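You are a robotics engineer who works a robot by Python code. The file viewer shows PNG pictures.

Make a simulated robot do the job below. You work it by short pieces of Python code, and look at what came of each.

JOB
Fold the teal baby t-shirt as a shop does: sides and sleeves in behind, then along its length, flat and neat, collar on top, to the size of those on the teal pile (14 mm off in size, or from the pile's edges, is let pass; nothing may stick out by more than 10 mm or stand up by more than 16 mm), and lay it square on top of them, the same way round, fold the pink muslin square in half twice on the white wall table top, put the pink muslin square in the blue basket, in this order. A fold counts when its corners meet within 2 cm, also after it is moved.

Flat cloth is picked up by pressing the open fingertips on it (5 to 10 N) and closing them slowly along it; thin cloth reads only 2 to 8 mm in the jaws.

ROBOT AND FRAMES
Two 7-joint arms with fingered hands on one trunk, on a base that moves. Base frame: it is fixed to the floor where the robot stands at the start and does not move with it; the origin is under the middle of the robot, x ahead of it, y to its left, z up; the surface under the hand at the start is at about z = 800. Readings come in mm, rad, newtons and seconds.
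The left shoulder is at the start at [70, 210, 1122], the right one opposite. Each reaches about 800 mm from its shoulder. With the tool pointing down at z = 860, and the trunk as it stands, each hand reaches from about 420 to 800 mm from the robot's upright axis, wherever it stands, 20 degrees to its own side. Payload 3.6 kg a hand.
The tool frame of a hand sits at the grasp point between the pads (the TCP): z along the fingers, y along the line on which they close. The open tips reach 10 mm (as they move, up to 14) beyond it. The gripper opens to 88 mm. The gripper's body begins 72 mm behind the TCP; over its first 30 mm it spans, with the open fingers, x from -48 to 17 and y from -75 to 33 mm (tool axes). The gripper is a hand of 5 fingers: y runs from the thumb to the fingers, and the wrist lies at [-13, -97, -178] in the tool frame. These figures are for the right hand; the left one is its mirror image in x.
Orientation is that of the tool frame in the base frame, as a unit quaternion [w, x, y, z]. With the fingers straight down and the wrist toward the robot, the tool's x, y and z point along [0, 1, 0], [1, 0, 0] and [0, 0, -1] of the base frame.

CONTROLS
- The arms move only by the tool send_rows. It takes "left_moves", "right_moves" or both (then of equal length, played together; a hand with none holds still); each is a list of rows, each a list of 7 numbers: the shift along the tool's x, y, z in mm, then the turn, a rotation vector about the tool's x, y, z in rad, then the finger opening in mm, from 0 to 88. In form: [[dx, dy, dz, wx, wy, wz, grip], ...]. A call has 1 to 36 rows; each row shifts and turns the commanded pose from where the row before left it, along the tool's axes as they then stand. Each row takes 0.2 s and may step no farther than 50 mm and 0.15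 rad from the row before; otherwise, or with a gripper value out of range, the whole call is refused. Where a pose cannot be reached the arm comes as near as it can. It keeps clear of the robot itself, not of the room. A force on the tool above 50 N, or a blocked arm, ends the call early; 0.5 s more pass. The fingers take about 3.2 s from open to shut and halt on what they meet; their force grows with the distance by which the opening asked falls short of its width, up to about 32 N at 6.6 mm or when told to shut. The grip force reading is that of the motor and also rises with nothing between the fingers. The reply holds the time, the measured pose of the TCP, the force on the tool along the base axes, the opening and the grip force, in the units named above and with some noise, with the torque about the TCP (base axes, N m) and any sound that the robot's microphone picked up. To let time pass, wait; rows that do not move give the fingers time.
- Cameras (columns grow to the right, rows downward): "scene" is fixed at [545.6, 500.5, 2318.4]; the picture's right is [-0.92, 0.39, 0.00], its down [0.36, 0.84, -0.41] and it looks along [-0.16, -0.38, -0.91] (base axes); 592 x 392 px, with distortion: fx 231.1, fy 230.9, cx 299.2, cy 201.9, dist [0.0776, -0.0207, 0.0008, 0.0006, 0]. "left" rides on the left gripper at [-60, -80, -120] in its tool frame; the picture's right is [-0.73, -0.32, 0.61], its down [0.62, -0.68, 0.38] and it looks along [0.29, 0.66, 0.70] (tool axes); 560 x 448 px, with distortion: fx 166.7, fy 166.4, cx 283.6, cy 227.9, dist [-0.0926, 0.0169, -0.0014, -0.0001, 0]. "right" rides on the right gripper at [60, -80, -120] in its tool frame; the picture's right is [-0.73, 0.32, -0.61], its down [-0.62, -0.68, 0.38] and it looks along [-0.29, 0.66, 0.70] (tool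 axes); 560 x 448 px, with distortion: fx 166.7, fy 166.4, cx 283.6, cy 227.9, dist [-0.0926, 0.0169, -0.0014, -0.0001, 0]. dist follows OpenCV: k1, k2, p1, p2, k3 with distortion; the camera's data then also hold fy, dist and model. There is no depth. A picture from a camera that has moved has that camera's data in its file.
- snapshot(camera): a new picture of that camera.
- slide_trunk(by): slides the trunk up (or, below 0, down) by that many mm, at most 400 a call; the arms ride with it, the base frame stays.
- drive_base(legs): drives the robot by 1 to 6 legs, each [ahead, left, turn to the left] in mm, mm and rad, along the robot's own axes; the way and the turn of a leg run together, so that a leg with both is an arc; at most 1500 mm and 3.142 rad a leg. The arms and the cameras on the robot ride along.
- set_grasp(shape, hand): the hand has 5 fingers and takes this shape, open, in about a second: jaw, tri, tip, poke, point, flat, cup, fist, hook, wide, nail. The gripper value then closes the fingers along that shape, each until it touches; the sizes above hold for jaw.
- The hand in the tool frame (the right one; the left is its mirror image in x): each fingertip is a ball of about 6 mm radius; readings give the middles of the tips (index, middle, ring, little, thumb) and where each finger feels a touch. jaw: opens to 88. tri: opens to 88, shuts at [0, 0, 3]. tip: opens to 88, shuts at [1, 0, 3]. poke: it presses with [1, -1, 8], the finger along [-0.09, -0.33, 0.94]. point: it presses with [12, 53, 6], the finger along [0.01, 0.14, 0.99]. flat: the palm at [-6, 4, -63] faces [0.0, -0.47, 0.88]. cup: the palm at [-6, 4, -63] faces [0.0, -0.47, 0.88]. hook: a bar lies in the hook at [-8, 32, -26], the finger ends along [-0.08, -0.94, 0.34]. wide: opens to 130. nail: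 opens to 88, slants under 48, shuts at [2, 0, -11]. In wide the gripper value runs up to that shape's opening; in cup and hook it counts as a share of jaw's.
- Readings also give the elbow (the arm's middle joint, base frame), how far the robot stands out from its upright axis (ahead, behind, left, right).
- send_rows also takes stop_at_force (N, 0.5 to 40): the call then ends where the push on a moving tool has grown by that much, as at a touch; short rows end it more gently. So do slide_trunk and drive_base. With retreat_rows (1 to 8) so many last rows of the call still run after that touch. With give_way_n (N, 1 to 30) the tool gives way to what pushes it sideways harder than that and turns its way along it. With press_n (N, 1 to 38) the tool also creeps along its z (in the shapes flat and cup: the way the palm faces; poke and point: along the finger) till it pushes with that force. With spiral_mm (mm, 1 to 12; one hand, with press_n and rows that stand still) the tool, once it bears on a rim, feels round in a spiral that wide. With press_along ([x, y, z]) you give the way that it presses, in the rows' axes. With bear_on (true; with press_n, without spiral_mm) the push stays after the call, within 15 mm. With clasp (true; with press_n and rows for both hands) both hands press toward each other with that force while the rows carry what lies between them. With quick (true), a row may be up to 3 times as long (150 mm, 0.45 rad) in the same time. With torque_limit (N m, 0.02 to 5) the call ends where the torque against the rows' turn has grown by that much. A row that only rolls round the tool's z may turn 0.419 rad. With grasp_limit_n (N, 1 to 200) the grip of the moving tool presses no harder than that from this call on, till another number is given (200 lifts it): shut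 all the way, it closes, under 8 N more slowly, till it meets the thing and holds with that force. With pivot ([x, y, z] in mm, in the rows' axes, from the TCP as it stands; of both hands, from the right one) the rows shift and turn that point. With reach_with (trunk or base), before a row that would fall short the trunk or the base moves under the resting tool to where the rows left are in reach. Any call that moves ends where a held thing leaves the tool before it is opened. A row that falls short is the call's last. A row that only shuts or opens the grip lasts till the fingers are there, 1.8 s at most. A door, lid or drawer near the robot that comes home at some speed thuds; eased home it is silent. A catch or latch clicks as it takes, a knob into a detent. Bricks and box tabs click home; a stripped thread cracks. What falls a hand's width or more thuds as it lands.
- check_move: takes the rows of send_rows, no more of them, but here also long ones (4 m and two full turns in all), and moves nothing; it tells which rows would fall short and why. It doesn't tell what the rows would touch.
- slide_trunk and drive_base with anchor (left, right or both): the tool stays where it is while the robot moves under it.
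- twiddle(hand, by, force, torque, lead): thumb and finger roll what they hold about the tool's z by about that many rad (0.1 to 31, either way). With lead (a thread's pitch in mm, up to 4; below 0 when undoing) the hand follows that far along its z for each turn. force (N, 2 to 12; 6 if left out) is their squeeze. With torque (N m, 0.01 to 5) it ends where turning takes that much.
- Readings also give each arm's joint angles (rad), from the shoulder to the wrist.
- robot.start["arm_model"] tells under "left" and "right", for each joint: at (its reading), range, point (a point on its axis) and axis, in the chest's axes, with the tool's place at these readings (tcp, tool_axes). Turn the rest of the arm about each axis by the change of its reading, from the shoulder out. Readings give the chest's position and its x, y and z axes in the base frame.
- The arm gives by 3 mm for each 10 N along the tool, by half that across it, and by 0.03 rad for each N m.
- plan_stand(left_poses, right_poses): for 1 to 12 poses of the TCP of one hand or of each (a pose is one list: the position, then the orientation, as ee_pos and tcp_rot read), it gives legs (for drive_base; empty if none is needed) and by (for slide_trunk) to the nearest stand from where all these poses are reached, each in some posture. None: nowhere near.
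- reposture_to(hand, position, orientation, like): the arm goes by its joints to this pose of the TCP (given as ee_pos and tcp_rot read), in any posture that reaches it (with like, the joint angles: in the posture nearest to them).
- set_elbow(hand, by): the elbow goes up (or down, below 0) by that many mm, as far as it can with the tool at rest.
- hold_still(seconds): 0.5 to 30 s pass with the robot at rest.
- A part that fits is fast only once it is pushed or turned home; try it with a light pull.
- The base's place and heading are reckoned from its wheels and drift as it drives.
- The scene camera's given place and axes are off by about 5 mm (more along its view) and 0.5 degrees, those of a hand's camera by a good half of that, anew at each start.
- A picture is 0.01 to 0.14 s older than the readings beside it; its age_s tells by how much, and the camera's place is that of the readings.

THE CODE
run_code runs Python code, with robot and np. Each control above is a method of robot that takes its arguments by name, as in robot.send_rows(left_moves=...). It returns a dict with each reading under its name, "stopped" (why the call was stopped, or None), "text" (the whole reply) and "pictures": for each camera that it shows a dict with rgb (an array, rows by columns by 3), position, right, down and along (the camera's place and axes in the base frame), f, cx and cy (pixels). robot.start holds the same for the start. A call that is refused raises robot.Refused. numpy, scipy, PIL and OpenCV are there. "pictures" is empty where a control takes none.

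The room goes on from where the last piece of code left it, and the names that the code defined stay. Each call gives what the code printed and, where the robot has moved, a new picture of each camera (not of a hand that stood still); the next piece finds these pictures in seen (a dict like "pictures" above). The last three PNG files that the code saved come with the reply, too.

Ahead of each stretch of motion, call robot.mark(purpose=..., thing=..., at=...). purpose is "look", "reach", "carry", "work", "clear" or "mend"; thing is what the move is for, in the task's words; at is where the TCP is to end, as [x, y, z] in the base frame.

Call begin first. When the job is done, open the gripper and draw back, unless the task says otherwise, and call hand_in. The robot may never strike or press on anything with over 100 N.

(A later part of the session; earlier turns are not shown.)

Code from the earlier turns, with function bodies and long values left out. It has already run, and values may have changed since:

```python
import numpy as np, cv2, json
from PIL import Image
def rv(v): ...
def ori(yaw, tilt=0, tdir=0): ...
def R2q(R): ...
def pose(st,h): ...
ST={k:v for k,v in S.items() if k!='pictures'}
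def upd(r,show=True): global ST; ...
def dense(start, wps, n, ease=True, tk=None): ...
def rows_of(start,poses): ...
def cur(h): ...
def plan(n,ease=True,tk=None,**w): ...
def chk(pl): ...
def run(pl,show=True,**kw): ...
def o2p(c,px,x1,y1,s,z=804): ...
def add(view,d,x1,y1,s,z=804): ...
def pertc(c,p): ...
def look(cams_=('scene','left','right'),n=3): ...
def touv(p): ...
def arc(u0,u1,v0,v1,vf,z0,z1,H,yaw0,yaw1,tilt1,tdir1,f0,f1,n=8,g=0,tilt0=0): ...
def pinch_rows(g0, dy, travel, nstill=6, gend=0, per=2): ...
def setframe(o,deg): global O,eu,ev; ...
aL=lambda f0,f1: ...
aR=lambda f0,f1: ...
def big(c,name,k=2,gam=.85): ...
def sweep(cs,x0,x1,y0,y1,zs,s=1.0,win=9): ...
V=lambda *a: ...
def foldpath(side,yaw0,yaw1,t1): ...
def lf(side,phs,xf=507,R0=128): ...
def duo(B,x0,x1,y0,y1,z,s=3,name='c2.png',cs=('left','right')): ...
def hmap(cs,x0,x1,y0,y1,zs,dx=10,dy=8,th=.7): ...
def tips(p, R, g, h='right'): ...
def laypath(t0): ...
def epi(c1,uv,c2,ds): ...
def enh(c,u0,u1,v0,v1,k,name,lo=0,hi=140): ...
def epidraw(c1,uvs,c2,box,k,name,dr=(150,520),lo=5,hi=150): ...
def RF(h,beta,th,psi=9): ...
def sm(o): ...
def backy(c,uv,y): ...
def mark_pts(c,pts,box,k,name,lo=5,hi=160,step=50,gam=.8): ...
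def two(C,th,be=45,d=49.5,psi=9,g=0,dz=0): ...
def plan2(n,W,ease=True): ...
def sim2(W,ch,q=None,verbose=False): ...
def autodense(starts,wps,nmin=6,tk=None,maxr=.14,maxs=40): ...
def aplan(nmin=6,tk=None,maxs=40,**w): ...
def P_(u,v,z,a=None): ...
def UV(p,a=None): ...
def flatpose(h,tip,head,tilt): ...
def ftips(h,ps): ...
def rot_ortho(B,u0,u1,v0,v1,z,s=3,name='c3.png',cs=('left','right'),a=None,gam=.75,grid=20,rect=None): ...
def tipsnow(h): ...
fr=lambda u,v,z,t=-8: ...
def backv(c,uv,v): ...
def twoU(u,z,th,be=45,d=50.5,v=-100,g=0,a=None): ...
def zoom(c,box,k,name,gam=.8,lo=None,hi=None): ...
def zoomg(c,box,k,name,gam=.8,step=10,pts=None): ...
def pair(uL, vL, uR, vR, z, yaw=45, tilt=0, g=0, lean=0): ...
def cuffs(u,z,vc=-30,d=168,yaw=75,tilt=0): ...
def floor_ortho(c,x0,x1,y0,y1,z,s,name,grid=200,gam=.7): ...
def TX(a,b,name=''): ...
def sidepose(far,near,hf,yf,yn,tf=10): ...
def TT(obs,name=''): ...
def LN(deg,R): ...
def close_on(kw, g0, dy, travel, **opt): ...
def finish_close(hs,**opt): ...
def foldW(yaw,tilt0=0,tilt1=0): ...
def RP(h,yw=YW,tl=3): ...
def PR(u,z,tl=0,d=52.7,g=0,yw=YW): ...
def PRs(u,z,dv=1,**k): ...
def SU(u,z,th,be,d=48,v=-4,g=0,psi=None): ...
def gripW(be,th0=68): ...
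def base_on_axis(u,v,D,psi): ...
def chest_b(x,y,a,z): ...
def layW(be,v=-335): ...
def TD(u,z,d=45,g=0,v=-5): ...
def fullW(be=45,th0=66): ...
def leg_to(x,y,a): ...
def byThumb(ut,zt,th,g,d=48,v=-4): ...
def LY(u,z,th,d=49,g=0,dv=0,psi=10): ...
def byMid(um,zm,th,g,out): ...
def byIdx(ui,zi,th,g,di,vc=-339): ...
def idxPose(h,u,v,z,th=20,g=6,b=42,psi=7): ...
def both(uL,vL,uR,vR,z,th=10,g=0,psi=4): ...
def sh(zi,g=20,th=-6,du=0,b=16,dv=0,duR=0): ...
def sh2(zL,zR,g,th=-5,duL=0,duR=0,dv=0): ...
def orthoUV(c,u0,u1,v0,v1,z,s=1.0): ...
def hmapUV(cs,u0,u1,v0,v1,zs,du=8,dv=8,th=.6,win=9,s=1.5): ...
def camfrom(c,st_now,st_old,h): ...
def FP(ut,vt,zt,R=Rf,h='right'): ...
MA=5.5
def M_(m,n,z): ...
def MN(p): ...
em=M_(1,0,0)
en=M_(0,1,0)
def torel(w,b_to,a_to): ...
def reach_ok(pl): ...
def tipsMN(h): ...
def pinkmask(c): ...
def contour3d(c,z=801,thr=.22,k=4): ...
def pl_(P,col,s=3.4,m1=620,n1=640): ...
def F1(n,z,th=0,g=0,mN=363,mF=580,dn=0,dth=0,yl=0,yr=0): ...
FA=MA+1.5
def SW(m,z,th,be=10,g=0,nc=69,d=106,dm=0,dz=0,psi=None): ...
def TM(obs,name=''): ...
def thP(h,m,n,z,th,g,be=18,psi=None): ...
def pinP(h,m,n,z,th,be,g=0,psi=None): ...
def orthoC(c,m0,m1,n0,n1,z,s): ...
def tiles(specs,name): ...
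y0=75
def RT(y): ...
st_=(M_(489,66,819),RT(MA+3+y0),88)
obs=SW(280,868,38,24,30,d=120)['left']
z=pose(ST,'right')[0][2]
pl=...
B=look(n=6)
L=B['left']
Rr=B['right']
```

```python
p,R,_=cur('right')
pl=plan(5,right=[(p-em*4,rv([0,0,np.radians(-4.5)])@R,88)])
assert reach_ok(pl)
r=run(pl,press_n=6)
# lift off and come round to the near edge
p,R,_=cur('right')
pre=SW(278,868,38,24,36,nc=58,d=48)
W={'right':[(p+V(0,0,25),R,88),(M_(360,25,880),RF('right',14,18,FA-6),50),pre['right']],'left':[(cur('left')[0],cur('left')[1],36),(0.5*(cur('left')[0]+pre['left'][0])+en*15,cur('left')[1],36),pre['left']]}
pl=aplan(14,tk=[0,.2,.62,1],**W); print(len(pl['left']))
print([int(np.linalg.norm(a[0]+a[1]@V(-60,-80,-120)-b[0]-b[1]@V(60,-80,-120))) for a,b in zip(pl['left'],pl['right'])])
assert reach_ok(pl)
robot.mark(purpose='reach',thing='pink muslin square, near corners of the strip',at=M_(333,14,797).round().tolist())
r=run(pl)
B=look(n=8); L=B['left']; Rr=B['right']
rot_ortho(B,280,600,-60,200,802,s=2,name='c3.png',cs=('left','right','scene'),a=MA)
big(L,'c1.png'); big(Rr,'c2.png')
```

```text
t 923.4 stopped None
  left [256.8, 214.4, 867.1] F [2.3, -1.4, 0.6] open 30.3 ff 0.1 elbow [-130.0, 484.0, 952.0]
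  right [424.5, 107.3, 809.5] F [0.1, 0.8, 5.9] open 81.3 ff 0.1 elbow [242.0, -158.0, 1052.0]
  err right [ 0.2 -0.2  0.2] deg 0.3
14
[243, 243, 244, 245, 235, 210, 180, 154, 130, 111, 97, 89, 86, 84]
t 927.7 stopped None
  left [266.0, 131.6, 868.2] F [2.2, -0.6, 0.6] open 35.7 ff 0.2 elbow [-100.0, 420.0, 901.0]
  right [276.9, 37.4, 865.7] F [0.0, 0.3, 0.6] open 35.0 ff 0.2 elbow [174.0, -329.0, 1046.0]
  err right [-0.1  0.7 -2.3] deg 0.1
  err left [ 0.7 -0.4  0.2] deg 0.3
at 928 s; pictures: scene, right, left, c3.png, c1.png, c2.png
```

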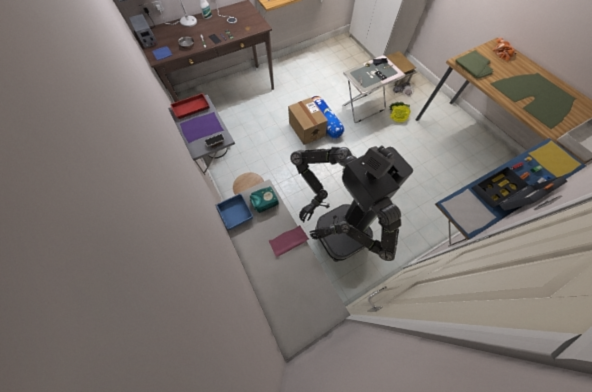

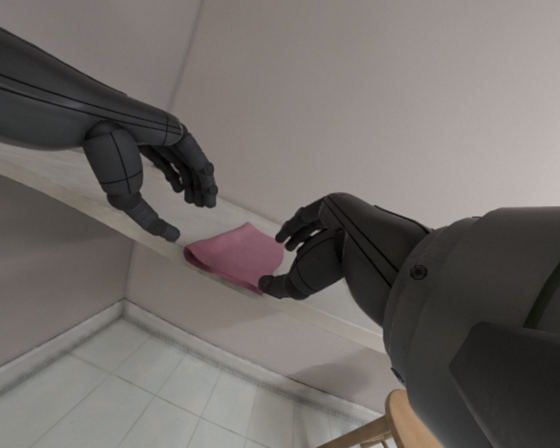

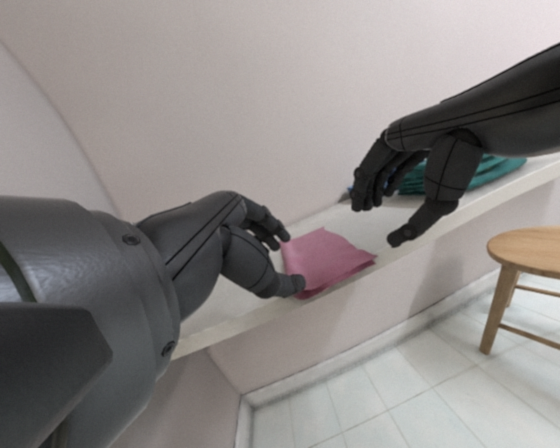

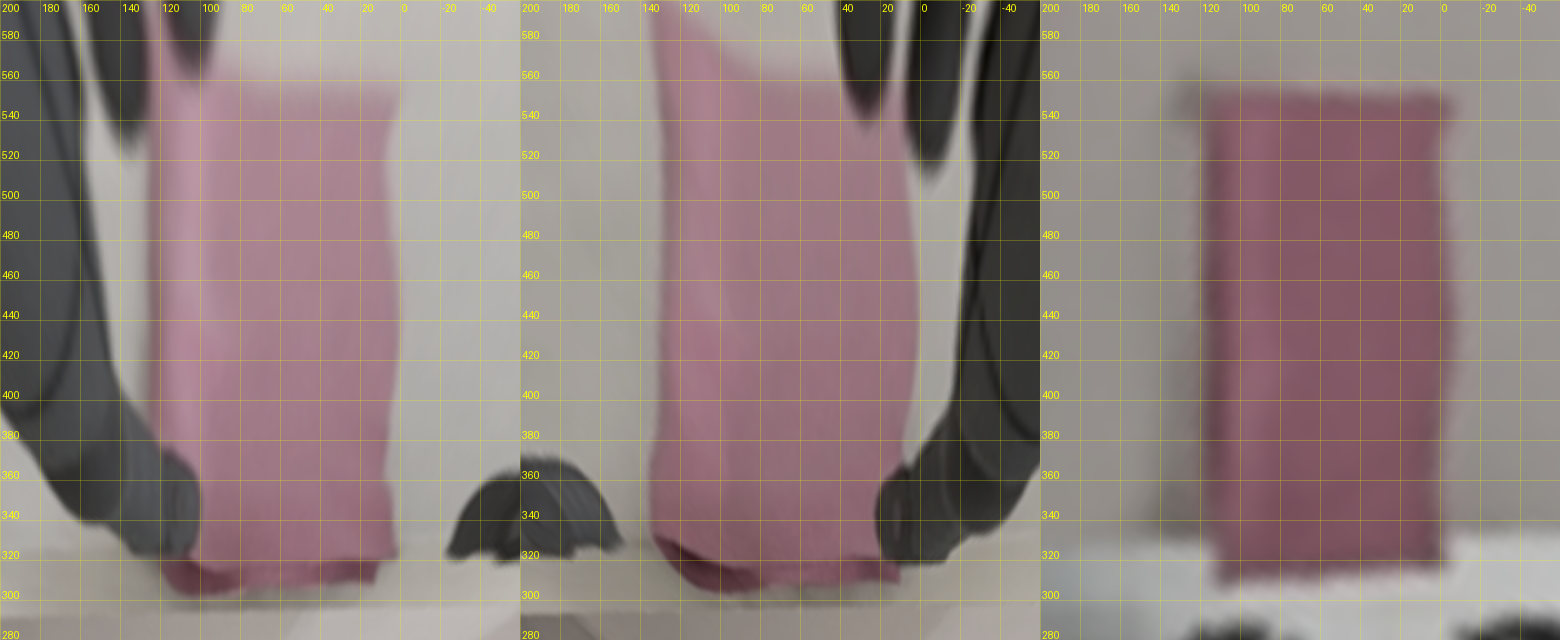

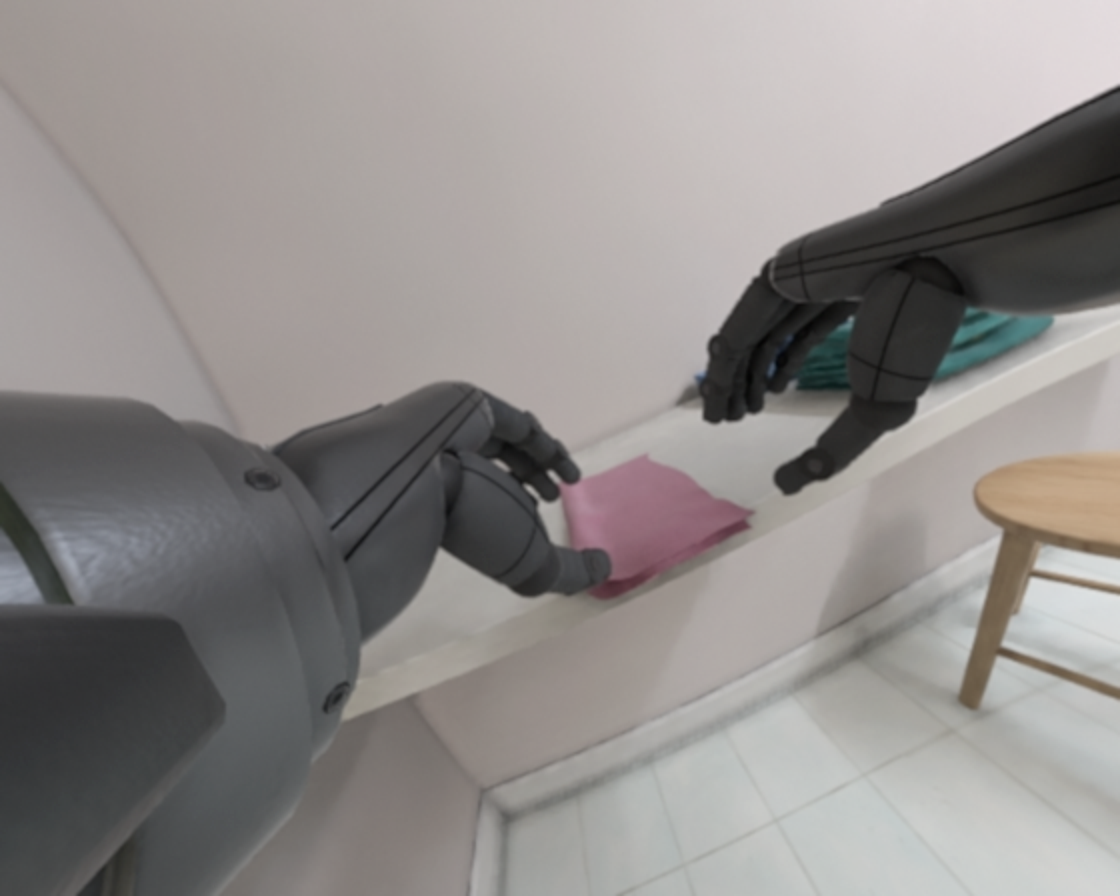

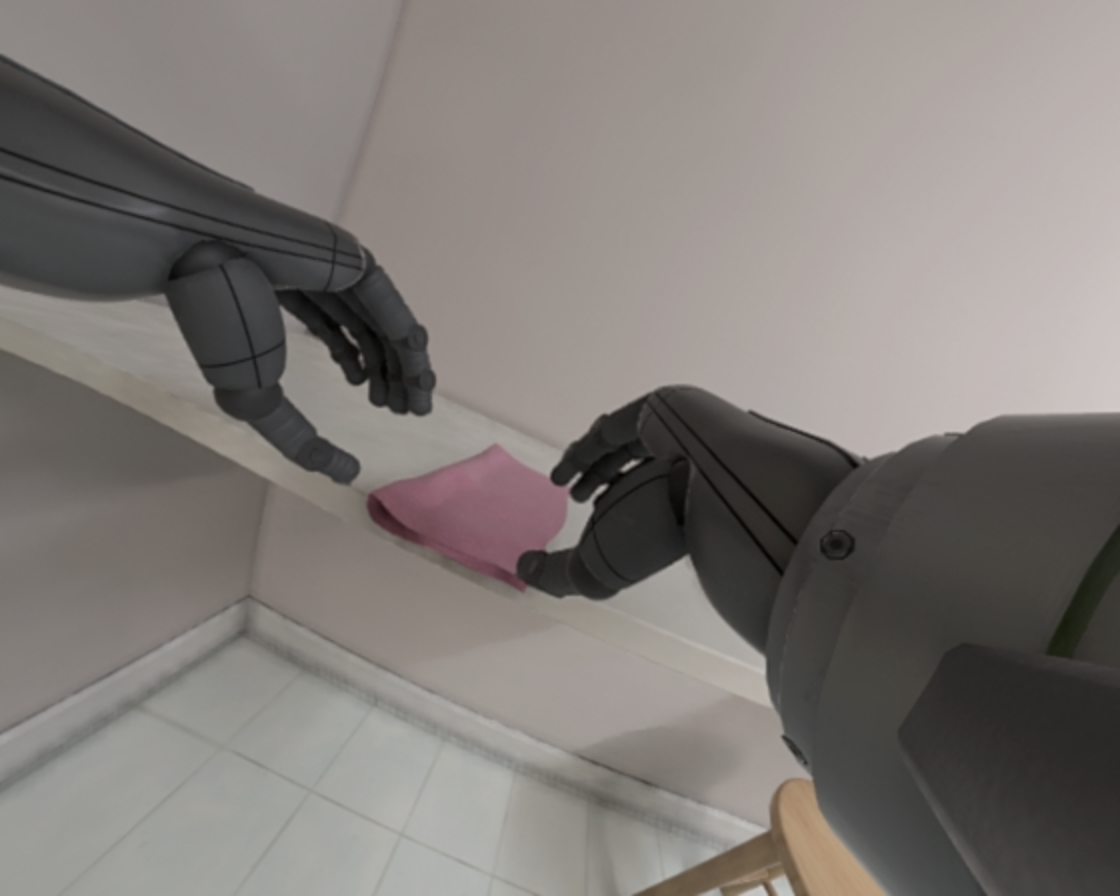

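```python
zoomg(L,(275,220,385,310),10,'c1.png',step=5); zoomg(Rr,(175,215,290,305),10,'c2.png',step=5)
TM([(L,(374.5,263)),(Rr,(262,295))],'lower corner R')
TM([(L,(299,299)),(Rr,(192,265))],'tube bottom?')
print(MN(L['position']),MN(Rr['position']))
```

```text
lower corner R [316.8   9.7 797.2] [[-0.1, -0.2], [-0.1, 0.3]]
tube bottom? [338.5 118.  778.3] [[0.5, 1.1], [0.6, -1.1]]
[132.   96.8 922.2] [134.5  13.1 921.9]
at 928 s; pictures: c1.png, c2.png
```

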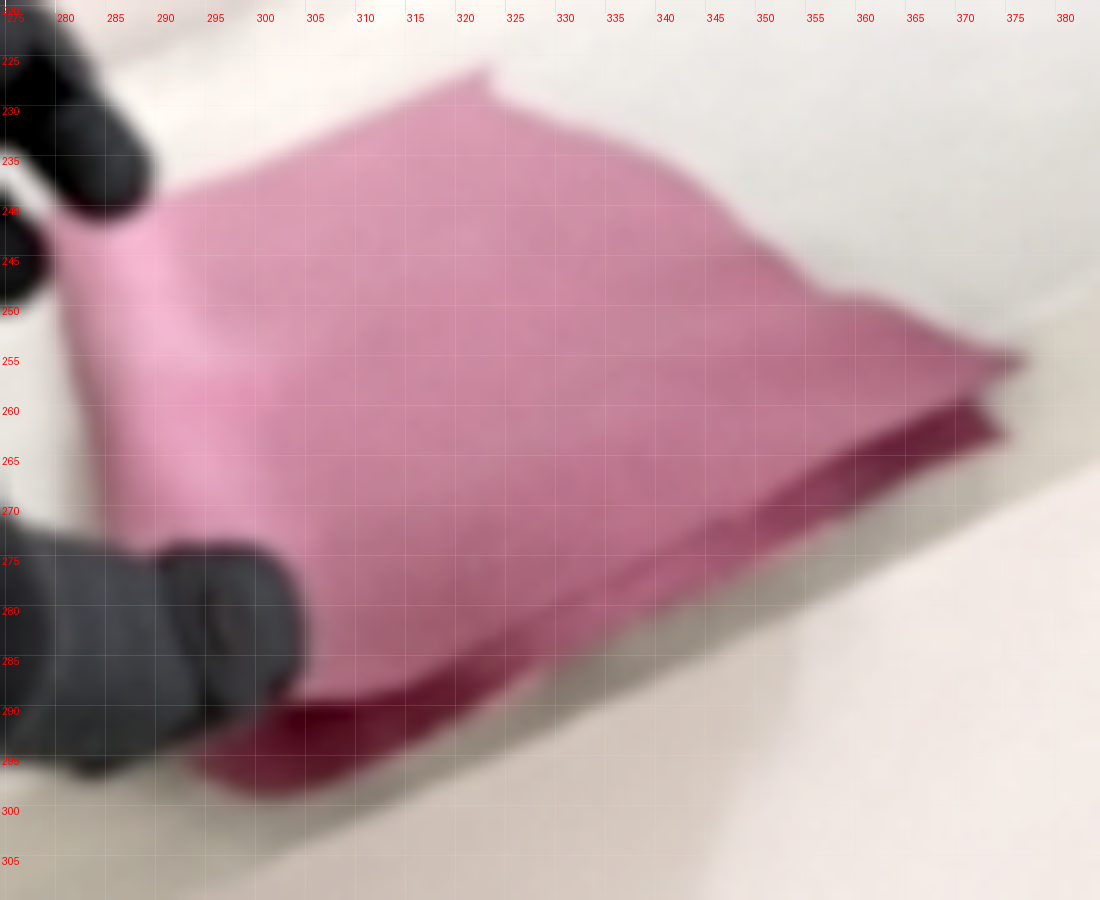

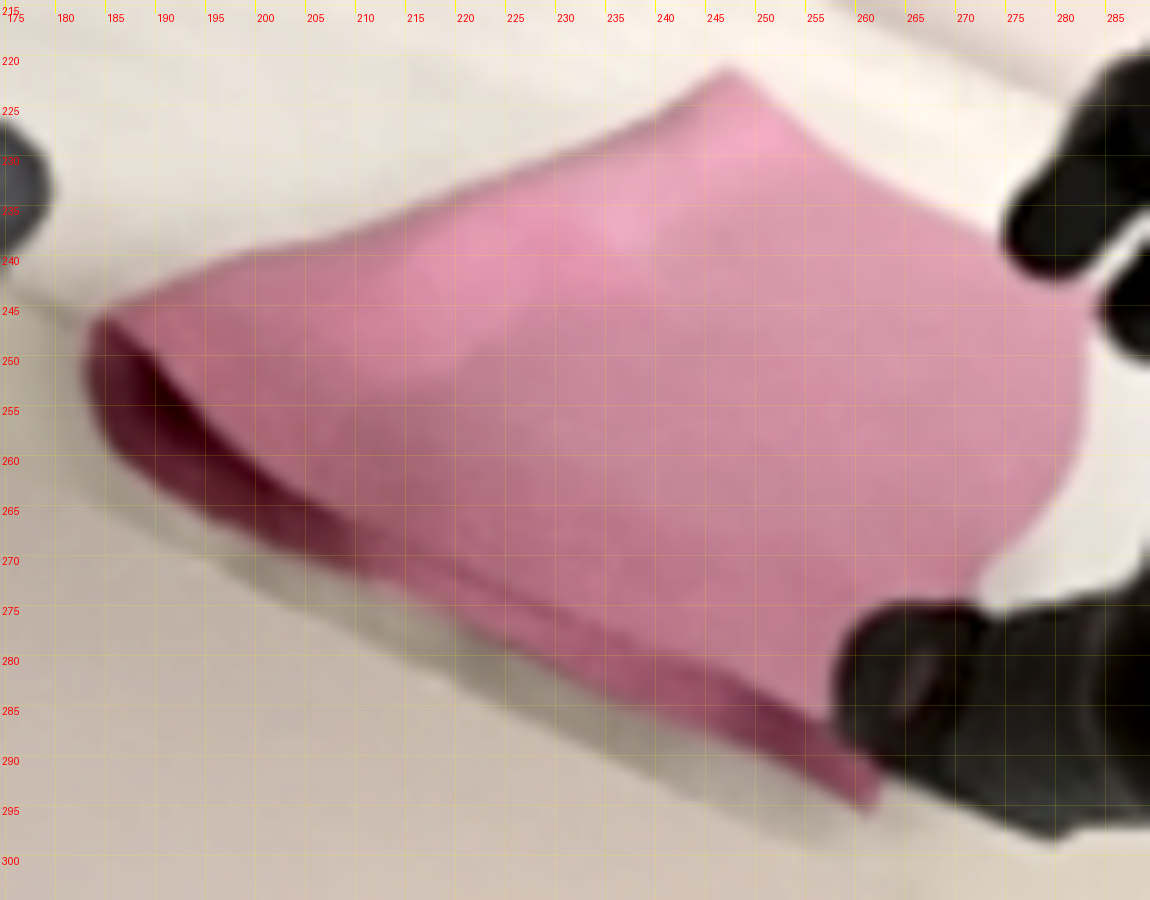

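```python
mt={'left':324.5,'right':327.5}; nt={'left':104,'right':26}; BE=28
W={h:[thP(h,mt[h]-58,nt[h],810,54,36,BE),thP(h,mt[h]-32,nt[h],786,62,36,BE),thP(h,mt[h]-12,nt[h],783.5,62,36,BE),thP(h,mt[h],nt[h],784,62,36,BE)] for h in mt}
pl=aplan(15,**W); print(len(pl['left']))
m2={'left':322,'right':325}
for f,z,g in [(0,785,32),(0,787,28),(0.1,790,24),(.3,793,20),(.6,796,16),(.85,798,12),(1,799,12)]:
    for h in pl: pl[h].append(thP(h,mt[h]+(m2[h]-mt[h])*f,nt[h],z,62,g,BE))
for h in pl: pl[h]+=[(pl[h][-1][0],pl[h][-1][1],0)]*6
print([int(np.linalg.norm(a[0]+a[1]@V(-60,-80,-120)-b[0]-b[1]@V(60,-80,-120))) for a,b in zip(pl['left'],pl['right'])])
print(np.round(MN(tips(*pl['left'][14],'left'))).tolist(),np.round(MN(tips(pl['left'][-1][0],pl['left'][-1][1],-4,'left'))).tolist())
assert reach_ok(pl)
r=run({h:pl[h][:15] for h in pl})
print(tipsMN('left'),tipsMN('right'))
B=look(('left','right'),n=4); L=B['left']; Rr=B['right']
zoomg(L,(250,170,420,310),6,'c1.png'); zoomg(Rr,(140,170,310,310),6,'c2.png')
rest={h:pl[h][15:] for h in pl}
```

```text
15
[83, 82, 82, 82, 82, 83, 85, 85, 85, 86, 86, 86, 86, 86, 86, 86, 86, 86, 86, 86, 86, 86, 86, 86, 86, 86, 86, 86]
[[347.0, 100.0, 827.0], [352.0, 111.0, 825.0], [356.0, 125.0, 824.0], [353.0, 142.0, 826.0], [324.0, 104.0, 784.0]] [[330.0, 99.0, 814.0], [335.0, 111.0, 811.0], [339.0, 125.0, 810.0], [335.0, 142.0, 813.0], [326.0, 104.0, 806.0]]
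t 931.1 stopped None
  left [322.7, 136.5, 806.4] F [2.3, -1.7, 0.1] open 35.7 ff 0.1 elbow [-78.0, 388.0, 886.0]
  right [333.4, 56.9, 806.8] F [-0.7, 0.2, 0.9] open 35.4 ff 0.1 elbow [126.0, -296.0, 960.0]
  err left [-0.7 -0.1 -0.3] deg 0.5
  err right [-0.6 -0.9  0.1] deg 0.2
[[346.5, 99.4, 827.0], [351.3, 113.0, 823.2], [355.6, 126.3, 821.8], [352.5, 141.6, 825.4], [325.0, 104.1, 783.4]] [[349.1, 30.9, 827.0], [354.9, 18.4, 825.1], [359.8, 4.7, 823.1], [357.7, -11.0, 826.5], [327.8, 26.4, 783.5]]
at 931 s; pictures: scene, right, left, c1.png, c2.png
```

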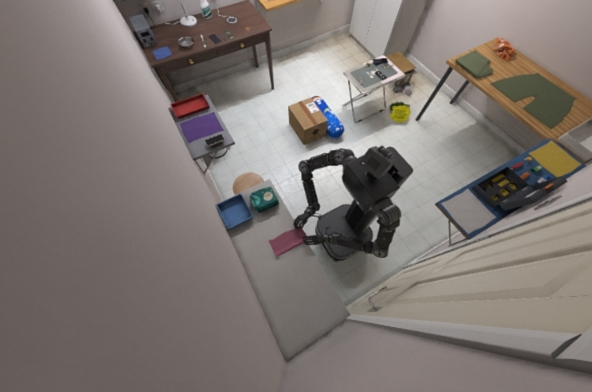

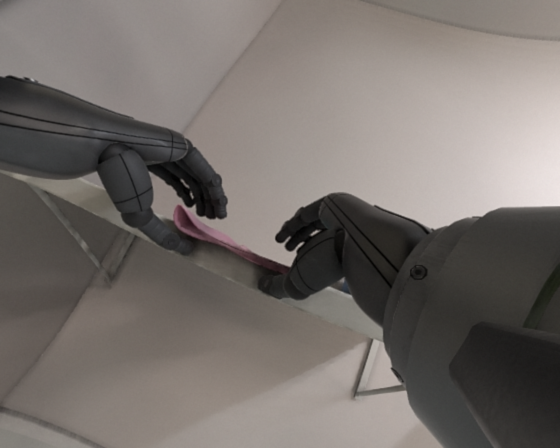

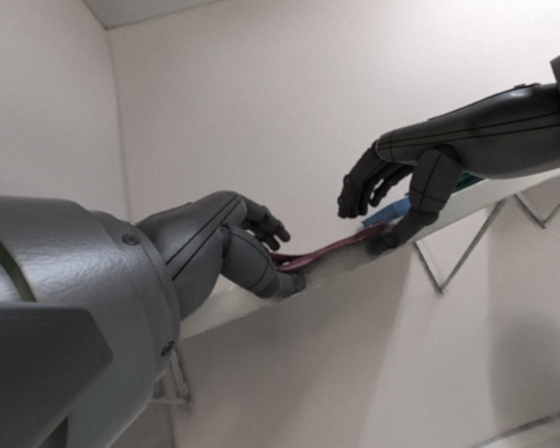

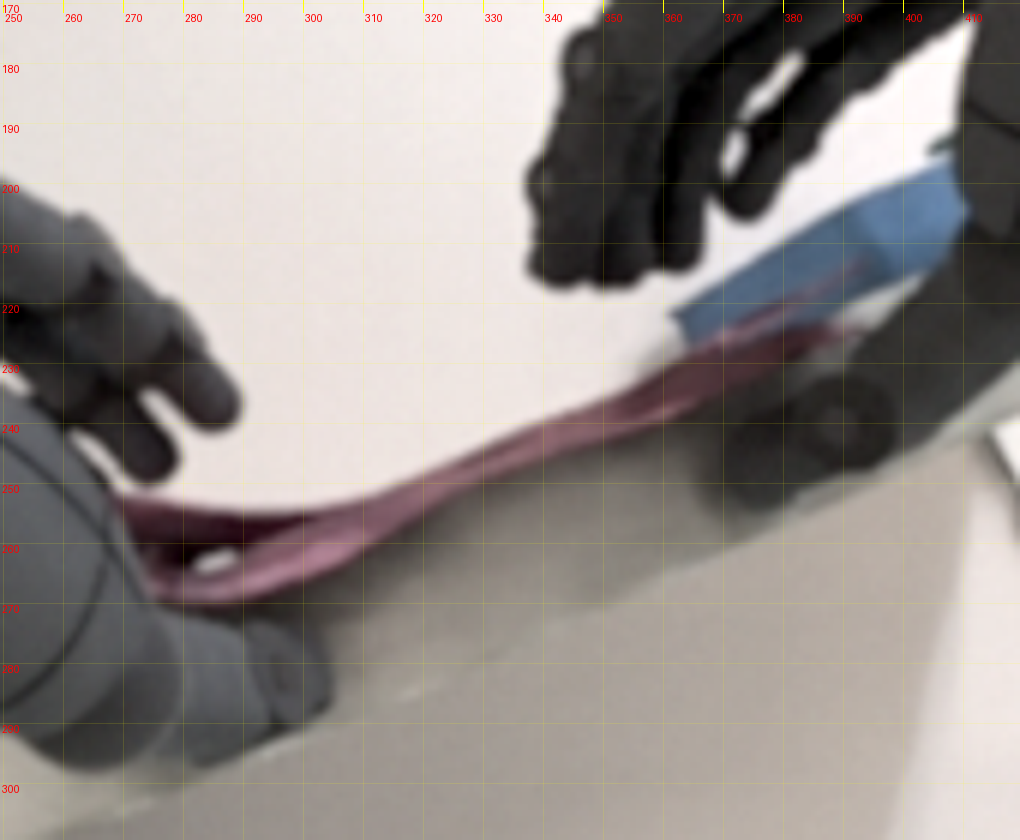

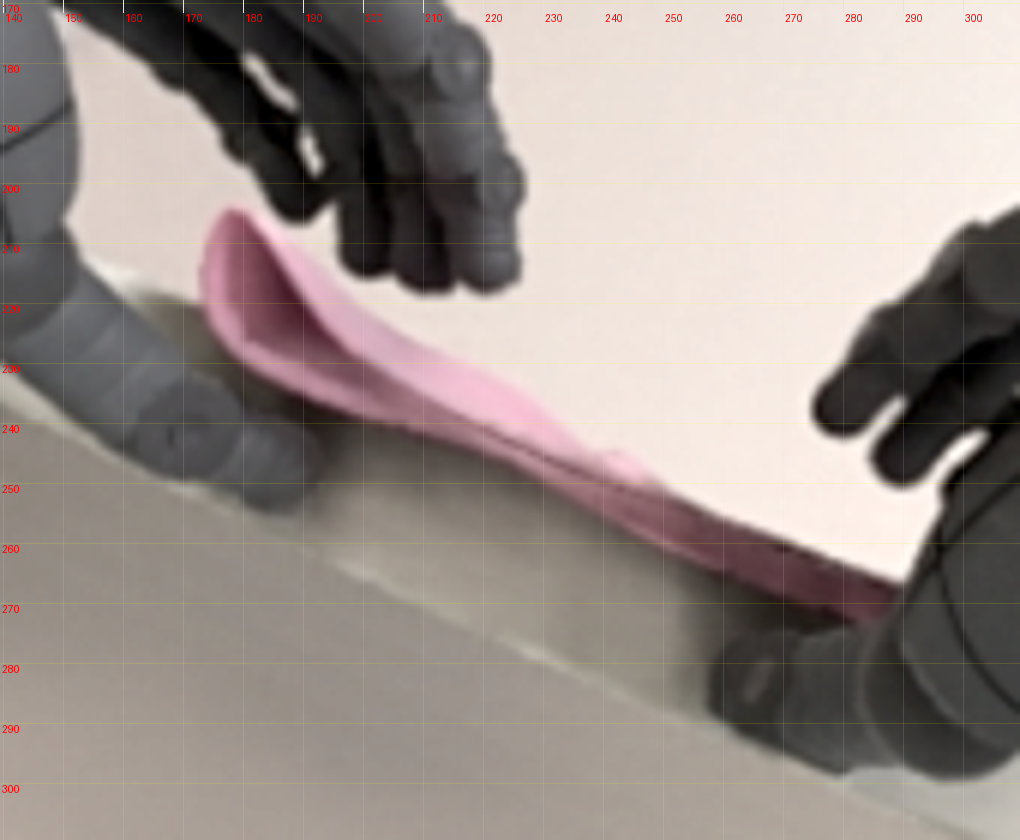

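```python
robot.mark(purpose='work',thing='pink muslin square, take the near corners',at=rest['right'][-1][0].round().tolist())
r=run(rest,grasp_limit_n=8); finish_close(['left','right'])
print(tipsMN('left'),tipsMN('right'),ST['left_fingertips'],ST['right_fingertips'])
B=look(('left','right'),n=6); L=B['left']; Rr=B['right']
zoomg(L,(250,170,420,310),6,'c1.png'); zoomg(Rr,(140,170,310,310),6,'c2.png')
```

```text
t 934.8 stopped None
  left [315.6, 135.6, 811.1] F [3.2, -1.8, 0.5] open 11.2 ff 3.5 elbow [-84.0, 392.0, 887.0]
  right [326.3, 56.9, 810.9] F [0.0, -0.5, 2.2] open 12.2 ff 3.3 elbow [124.0, -300.0, 960.0]
  err left [ 0.3 -0.1 -0. ] deg 0.2
  err right [ 0.4  0.  -0.2] deg 0.2
[[330.3, 99.5, 818.7], [337.4, 111.5, 815.7], [339.7, 124.6, 811.4], [337.3, 141.0, 814.3], [323.8, 103.2, 804.0]] [[333.3, 31.0, 819.2], [340.7, 19.0, 817.7], [344.0, 5.4, 811.9], [342.4, -10.6, 815.9], [327.0, 27.0, 805.1]] [[-5.1, 8.2, 1.7], [9.1, 8.9, 3.1], [22.6, 6.3, 0.9], [35.7, 7.9, -9.6], [-1.1, -7.8, 1.0]] [[5.4, 8.8, 1.6], [-8.6, 10.9, 2.1], [-23.2, 7.1, 0.4], [-35.6, 9.7, -10.3], [1.6, -6.6, 0.7]]
at 935 s; pictures: scene, right, left, c1.png, c2.png
```

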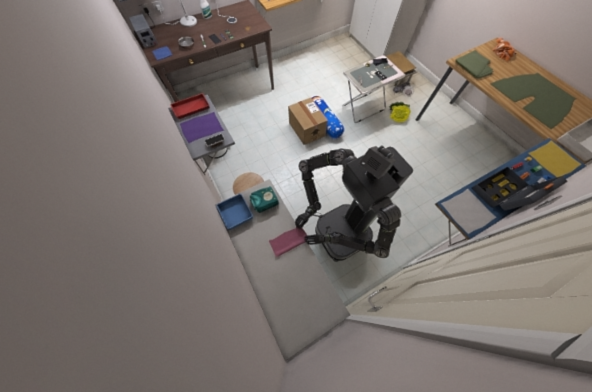

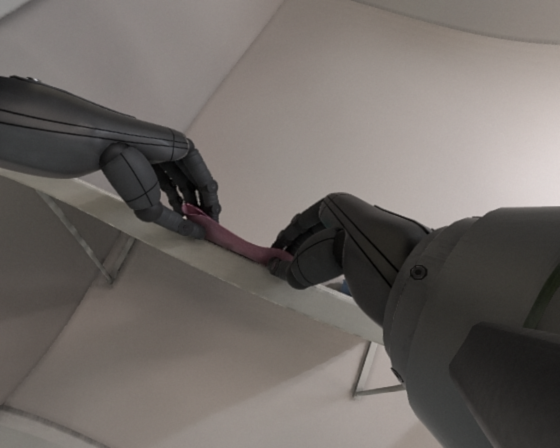

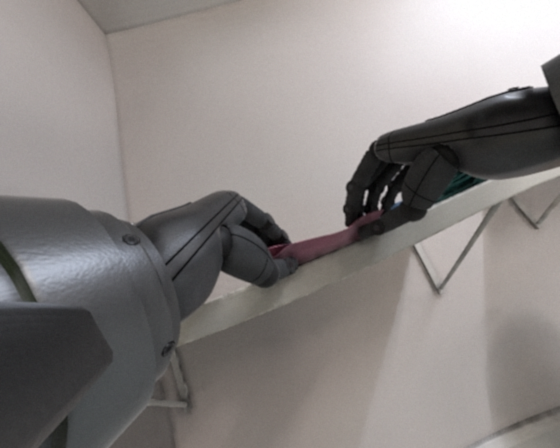

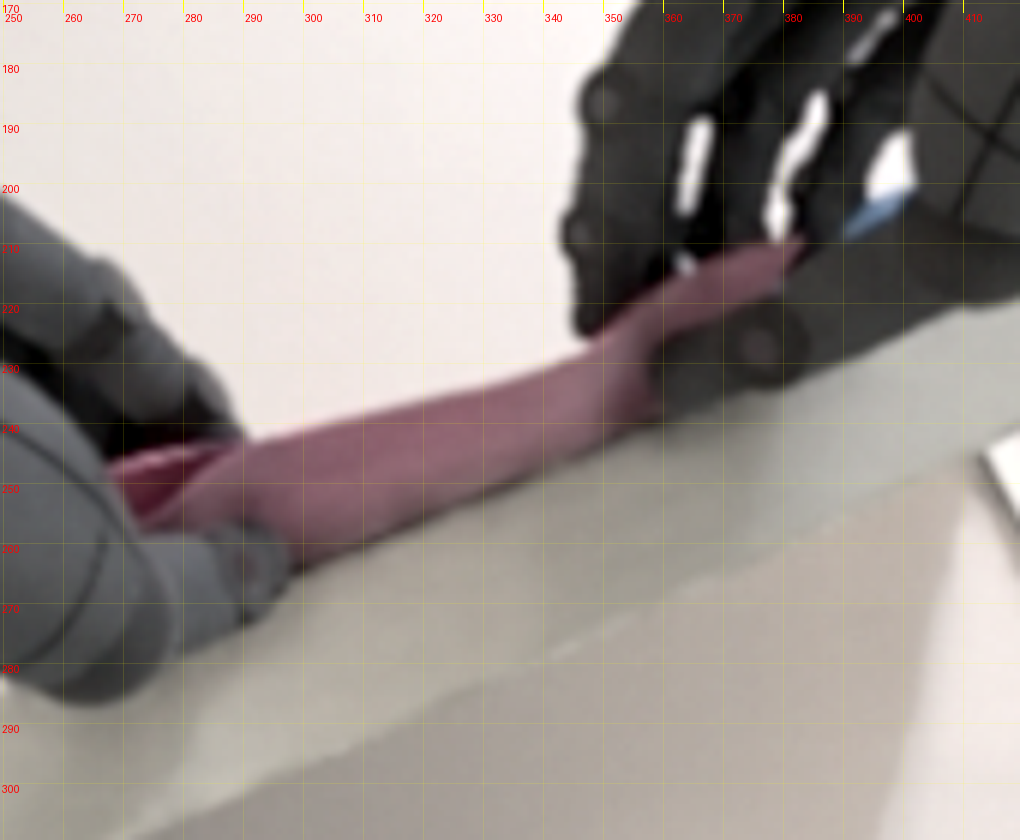

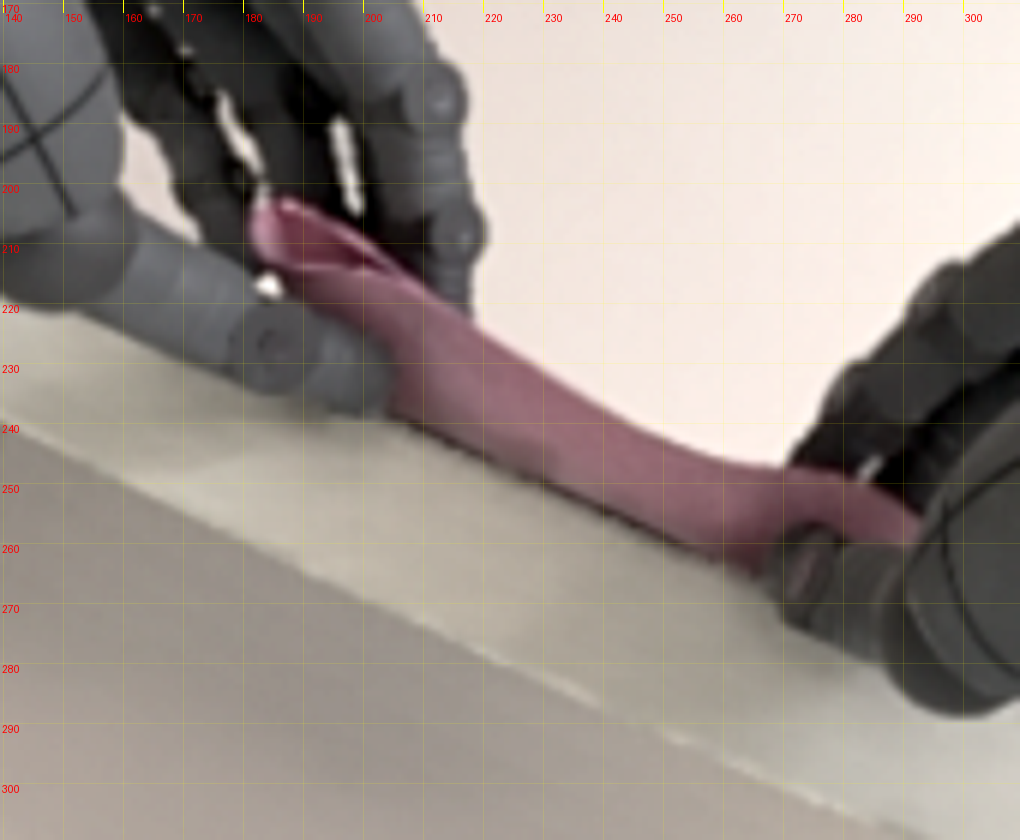

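```python
r=robot.send_rows(left_moves=[[0,0,0,0,0,0,0]]*6,right_moves=[[0,0,0,0,0,0,0]]*6); upd(r); finish_close(['left','right'])
print(tipsMN('left'),tipsMN('right'),ST['left_fingertips'],ST['right_fingertips'])
B=look(('left','right'),n=6); L=B['left']; Rr=B['right']
zoomg(L,(250,170,420,310),6,'c1.png'); zoomg(Rr,(140,170,310,310),6,'c2.png')
```

```text
t 936.1 stopped None
  left [315.7, 135.6, 811.1] F [3.2, -1.8, 0.6] open 11.2 ff 4.1 elbow [-84.0, 392.0, 887.0]
  right [326.5, 57.0, 810.9] F [0.2, -0.3, 2.2] open 12.9 ff 3.3 elbow [124.0, -299.0, 960.0]
[[330.4, 99.5, 818.7], [337.5, 111.5, 815.7], [339.8, 124.5, 811.4], [337.4, 141.0, 814.3], [323.9, 103.2, 804.0]] [[333.5, 31.1, 819.2], [341.0, 19.1, 817.7], [344.2, 5.5, 811.9], [341.6, -10.5, 814.2], [327.6, 26.6, 805.1]] [[-5.1, 8.2, 1.7], [9.1, 8.9, 3.1], [22.6, 6.3, 0.9], [35.7, 7.9, -9.6], [-1.1, -7.8, 1.0]] [[5.4, 8.8, 1.6], [-8.6, 10.9, 2.1], [-23.2, 7.1, 0.4], [-35.5, 7.7, -10.3], [1.0, -6.5, 0.8]]
at 936 s; pictures: scene, c1.png, c2.png
```

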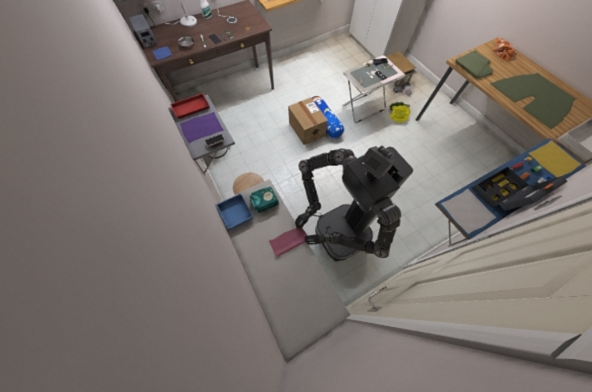

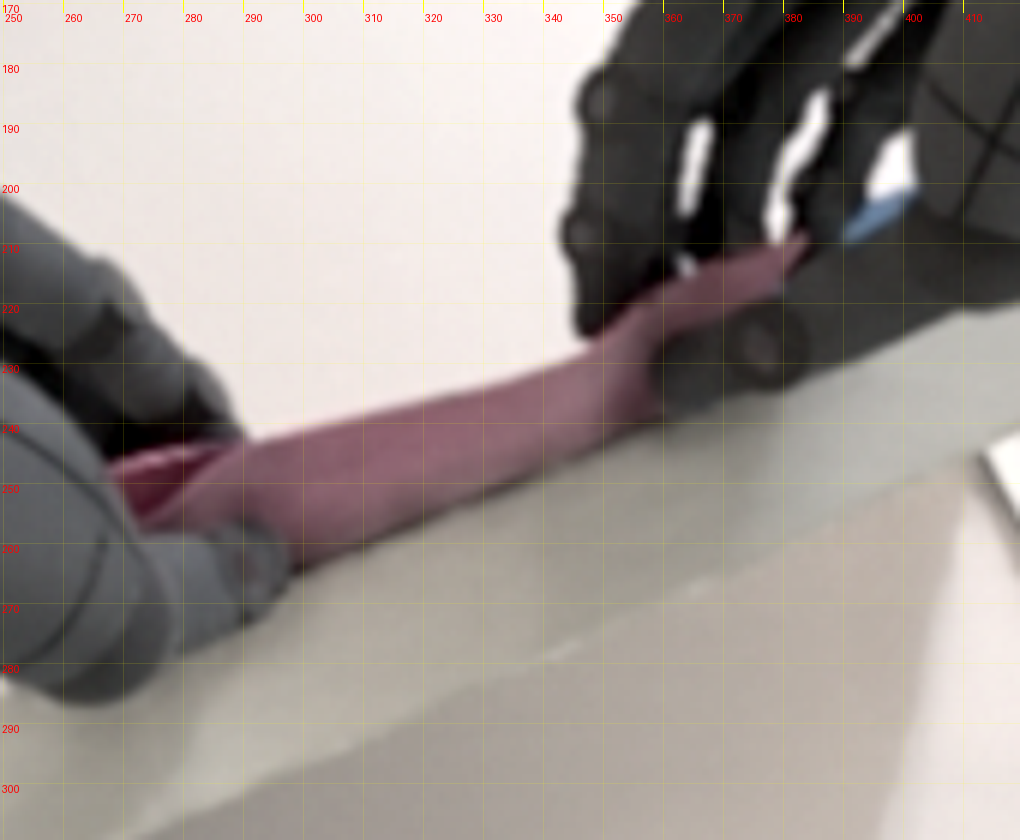

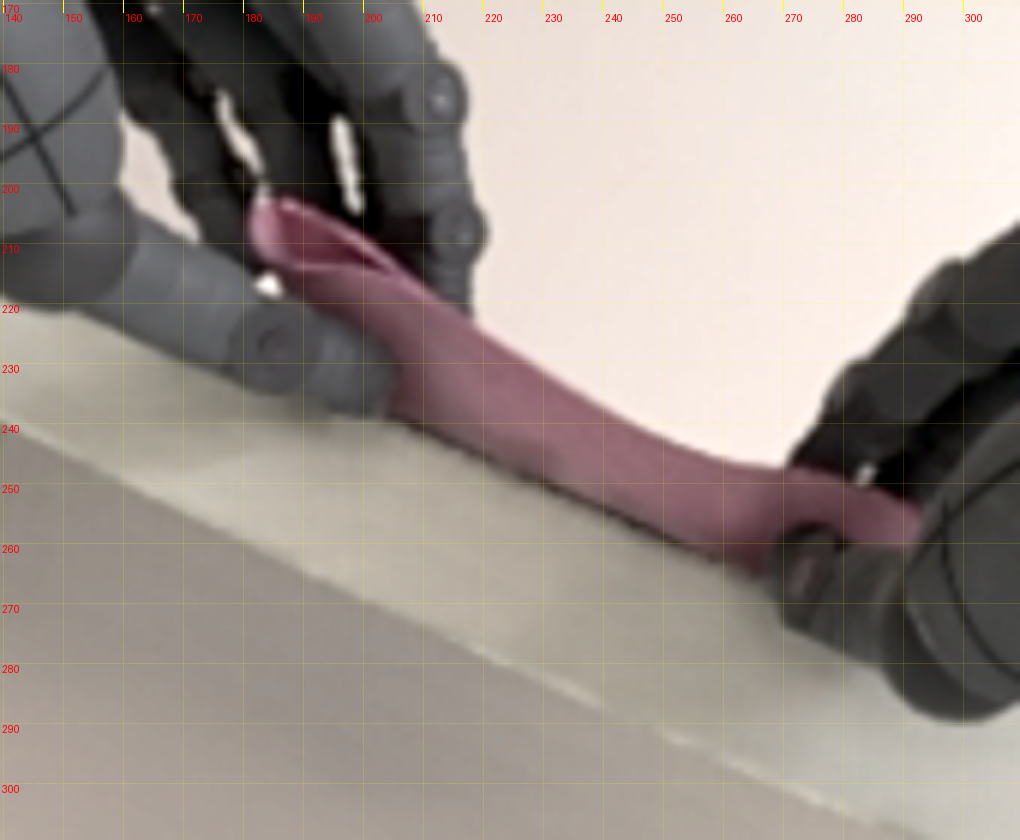

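```python
W={'left':[pinP('left',336,104,834,46,28)],'right':[pinP('right',339,26,834,46,28)]}
pl=plan(7,**W)
for h in pl: pl[h]=[cur(h)]*2+pl[h]
assert reach_ok(pl)
robot.mark(purpose='work',thing='pink muslin square, second fold',at=M_(540,22,822).round().tolist())
r=run(pl,grasp_limit_n=10)
print(tipsMN('left'),tipsMN('right'),ST['left_fingertips'],ST['right_fingertips'])
B=look(n=6); L=B['left']; Rr=B['right']
zoomg(L,(250,170,420,330),6,'c1.png'); zoomg(Rr,(140,170,310,330),6,'c2.png')
rot_ortho(B,280,600,-60,200,802,s=2,name='c3.png',cs=('left','right','scene'),a=MA)
```

```text
t 938.5 stopped None
  left [321.6, 136.8, 836.2] F [2.4, -1.7, -0.5] open 4.1 ff 4.3 elbow [-103.0, 382.0, 883.0]
  right [333.1, 56.2, 836.3] F [0.1, 0.6, 1.0] open 3.4 ff 8.4 elbow [131.0, -325.0, 988.0]
  err left [-0.5 -0.3  0.1] deg 0.2
  err right [ 0.2 -0.3  0.2] deg 0.4
[[338.1, 99.7, 840.5], [343.0, 112.3, 836.2], [342.5, 125.9, 831.0], [341.4, 142.5, 833.7], [330.4, 103.5, 831.2]] [[342.8, 29.9, 841.3], [347.5, 17.7, 837.6], [347.6, 4.1, 830.0], [347.3, -12.1, 834.6], [334.7, 24.9, 833.9]] [[-4.9, 6.4, 3.1], [9.3, 6.9, 3.2], [22.9, 3.1, -0.1], [36.5, 4.6, -10.0], [-0.9, -5.6, 2.1]] [[4.6, 7.8, 3.5], [-9.0, 8.1, 2.7], [-23.3, 2.4, 0.7], [-35.8, 5.2, -10.2], [0.8, -3.3, 0.5]]
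at 939 s; pictures: scene, right, left, c1.png, c2.png, c3.png
```

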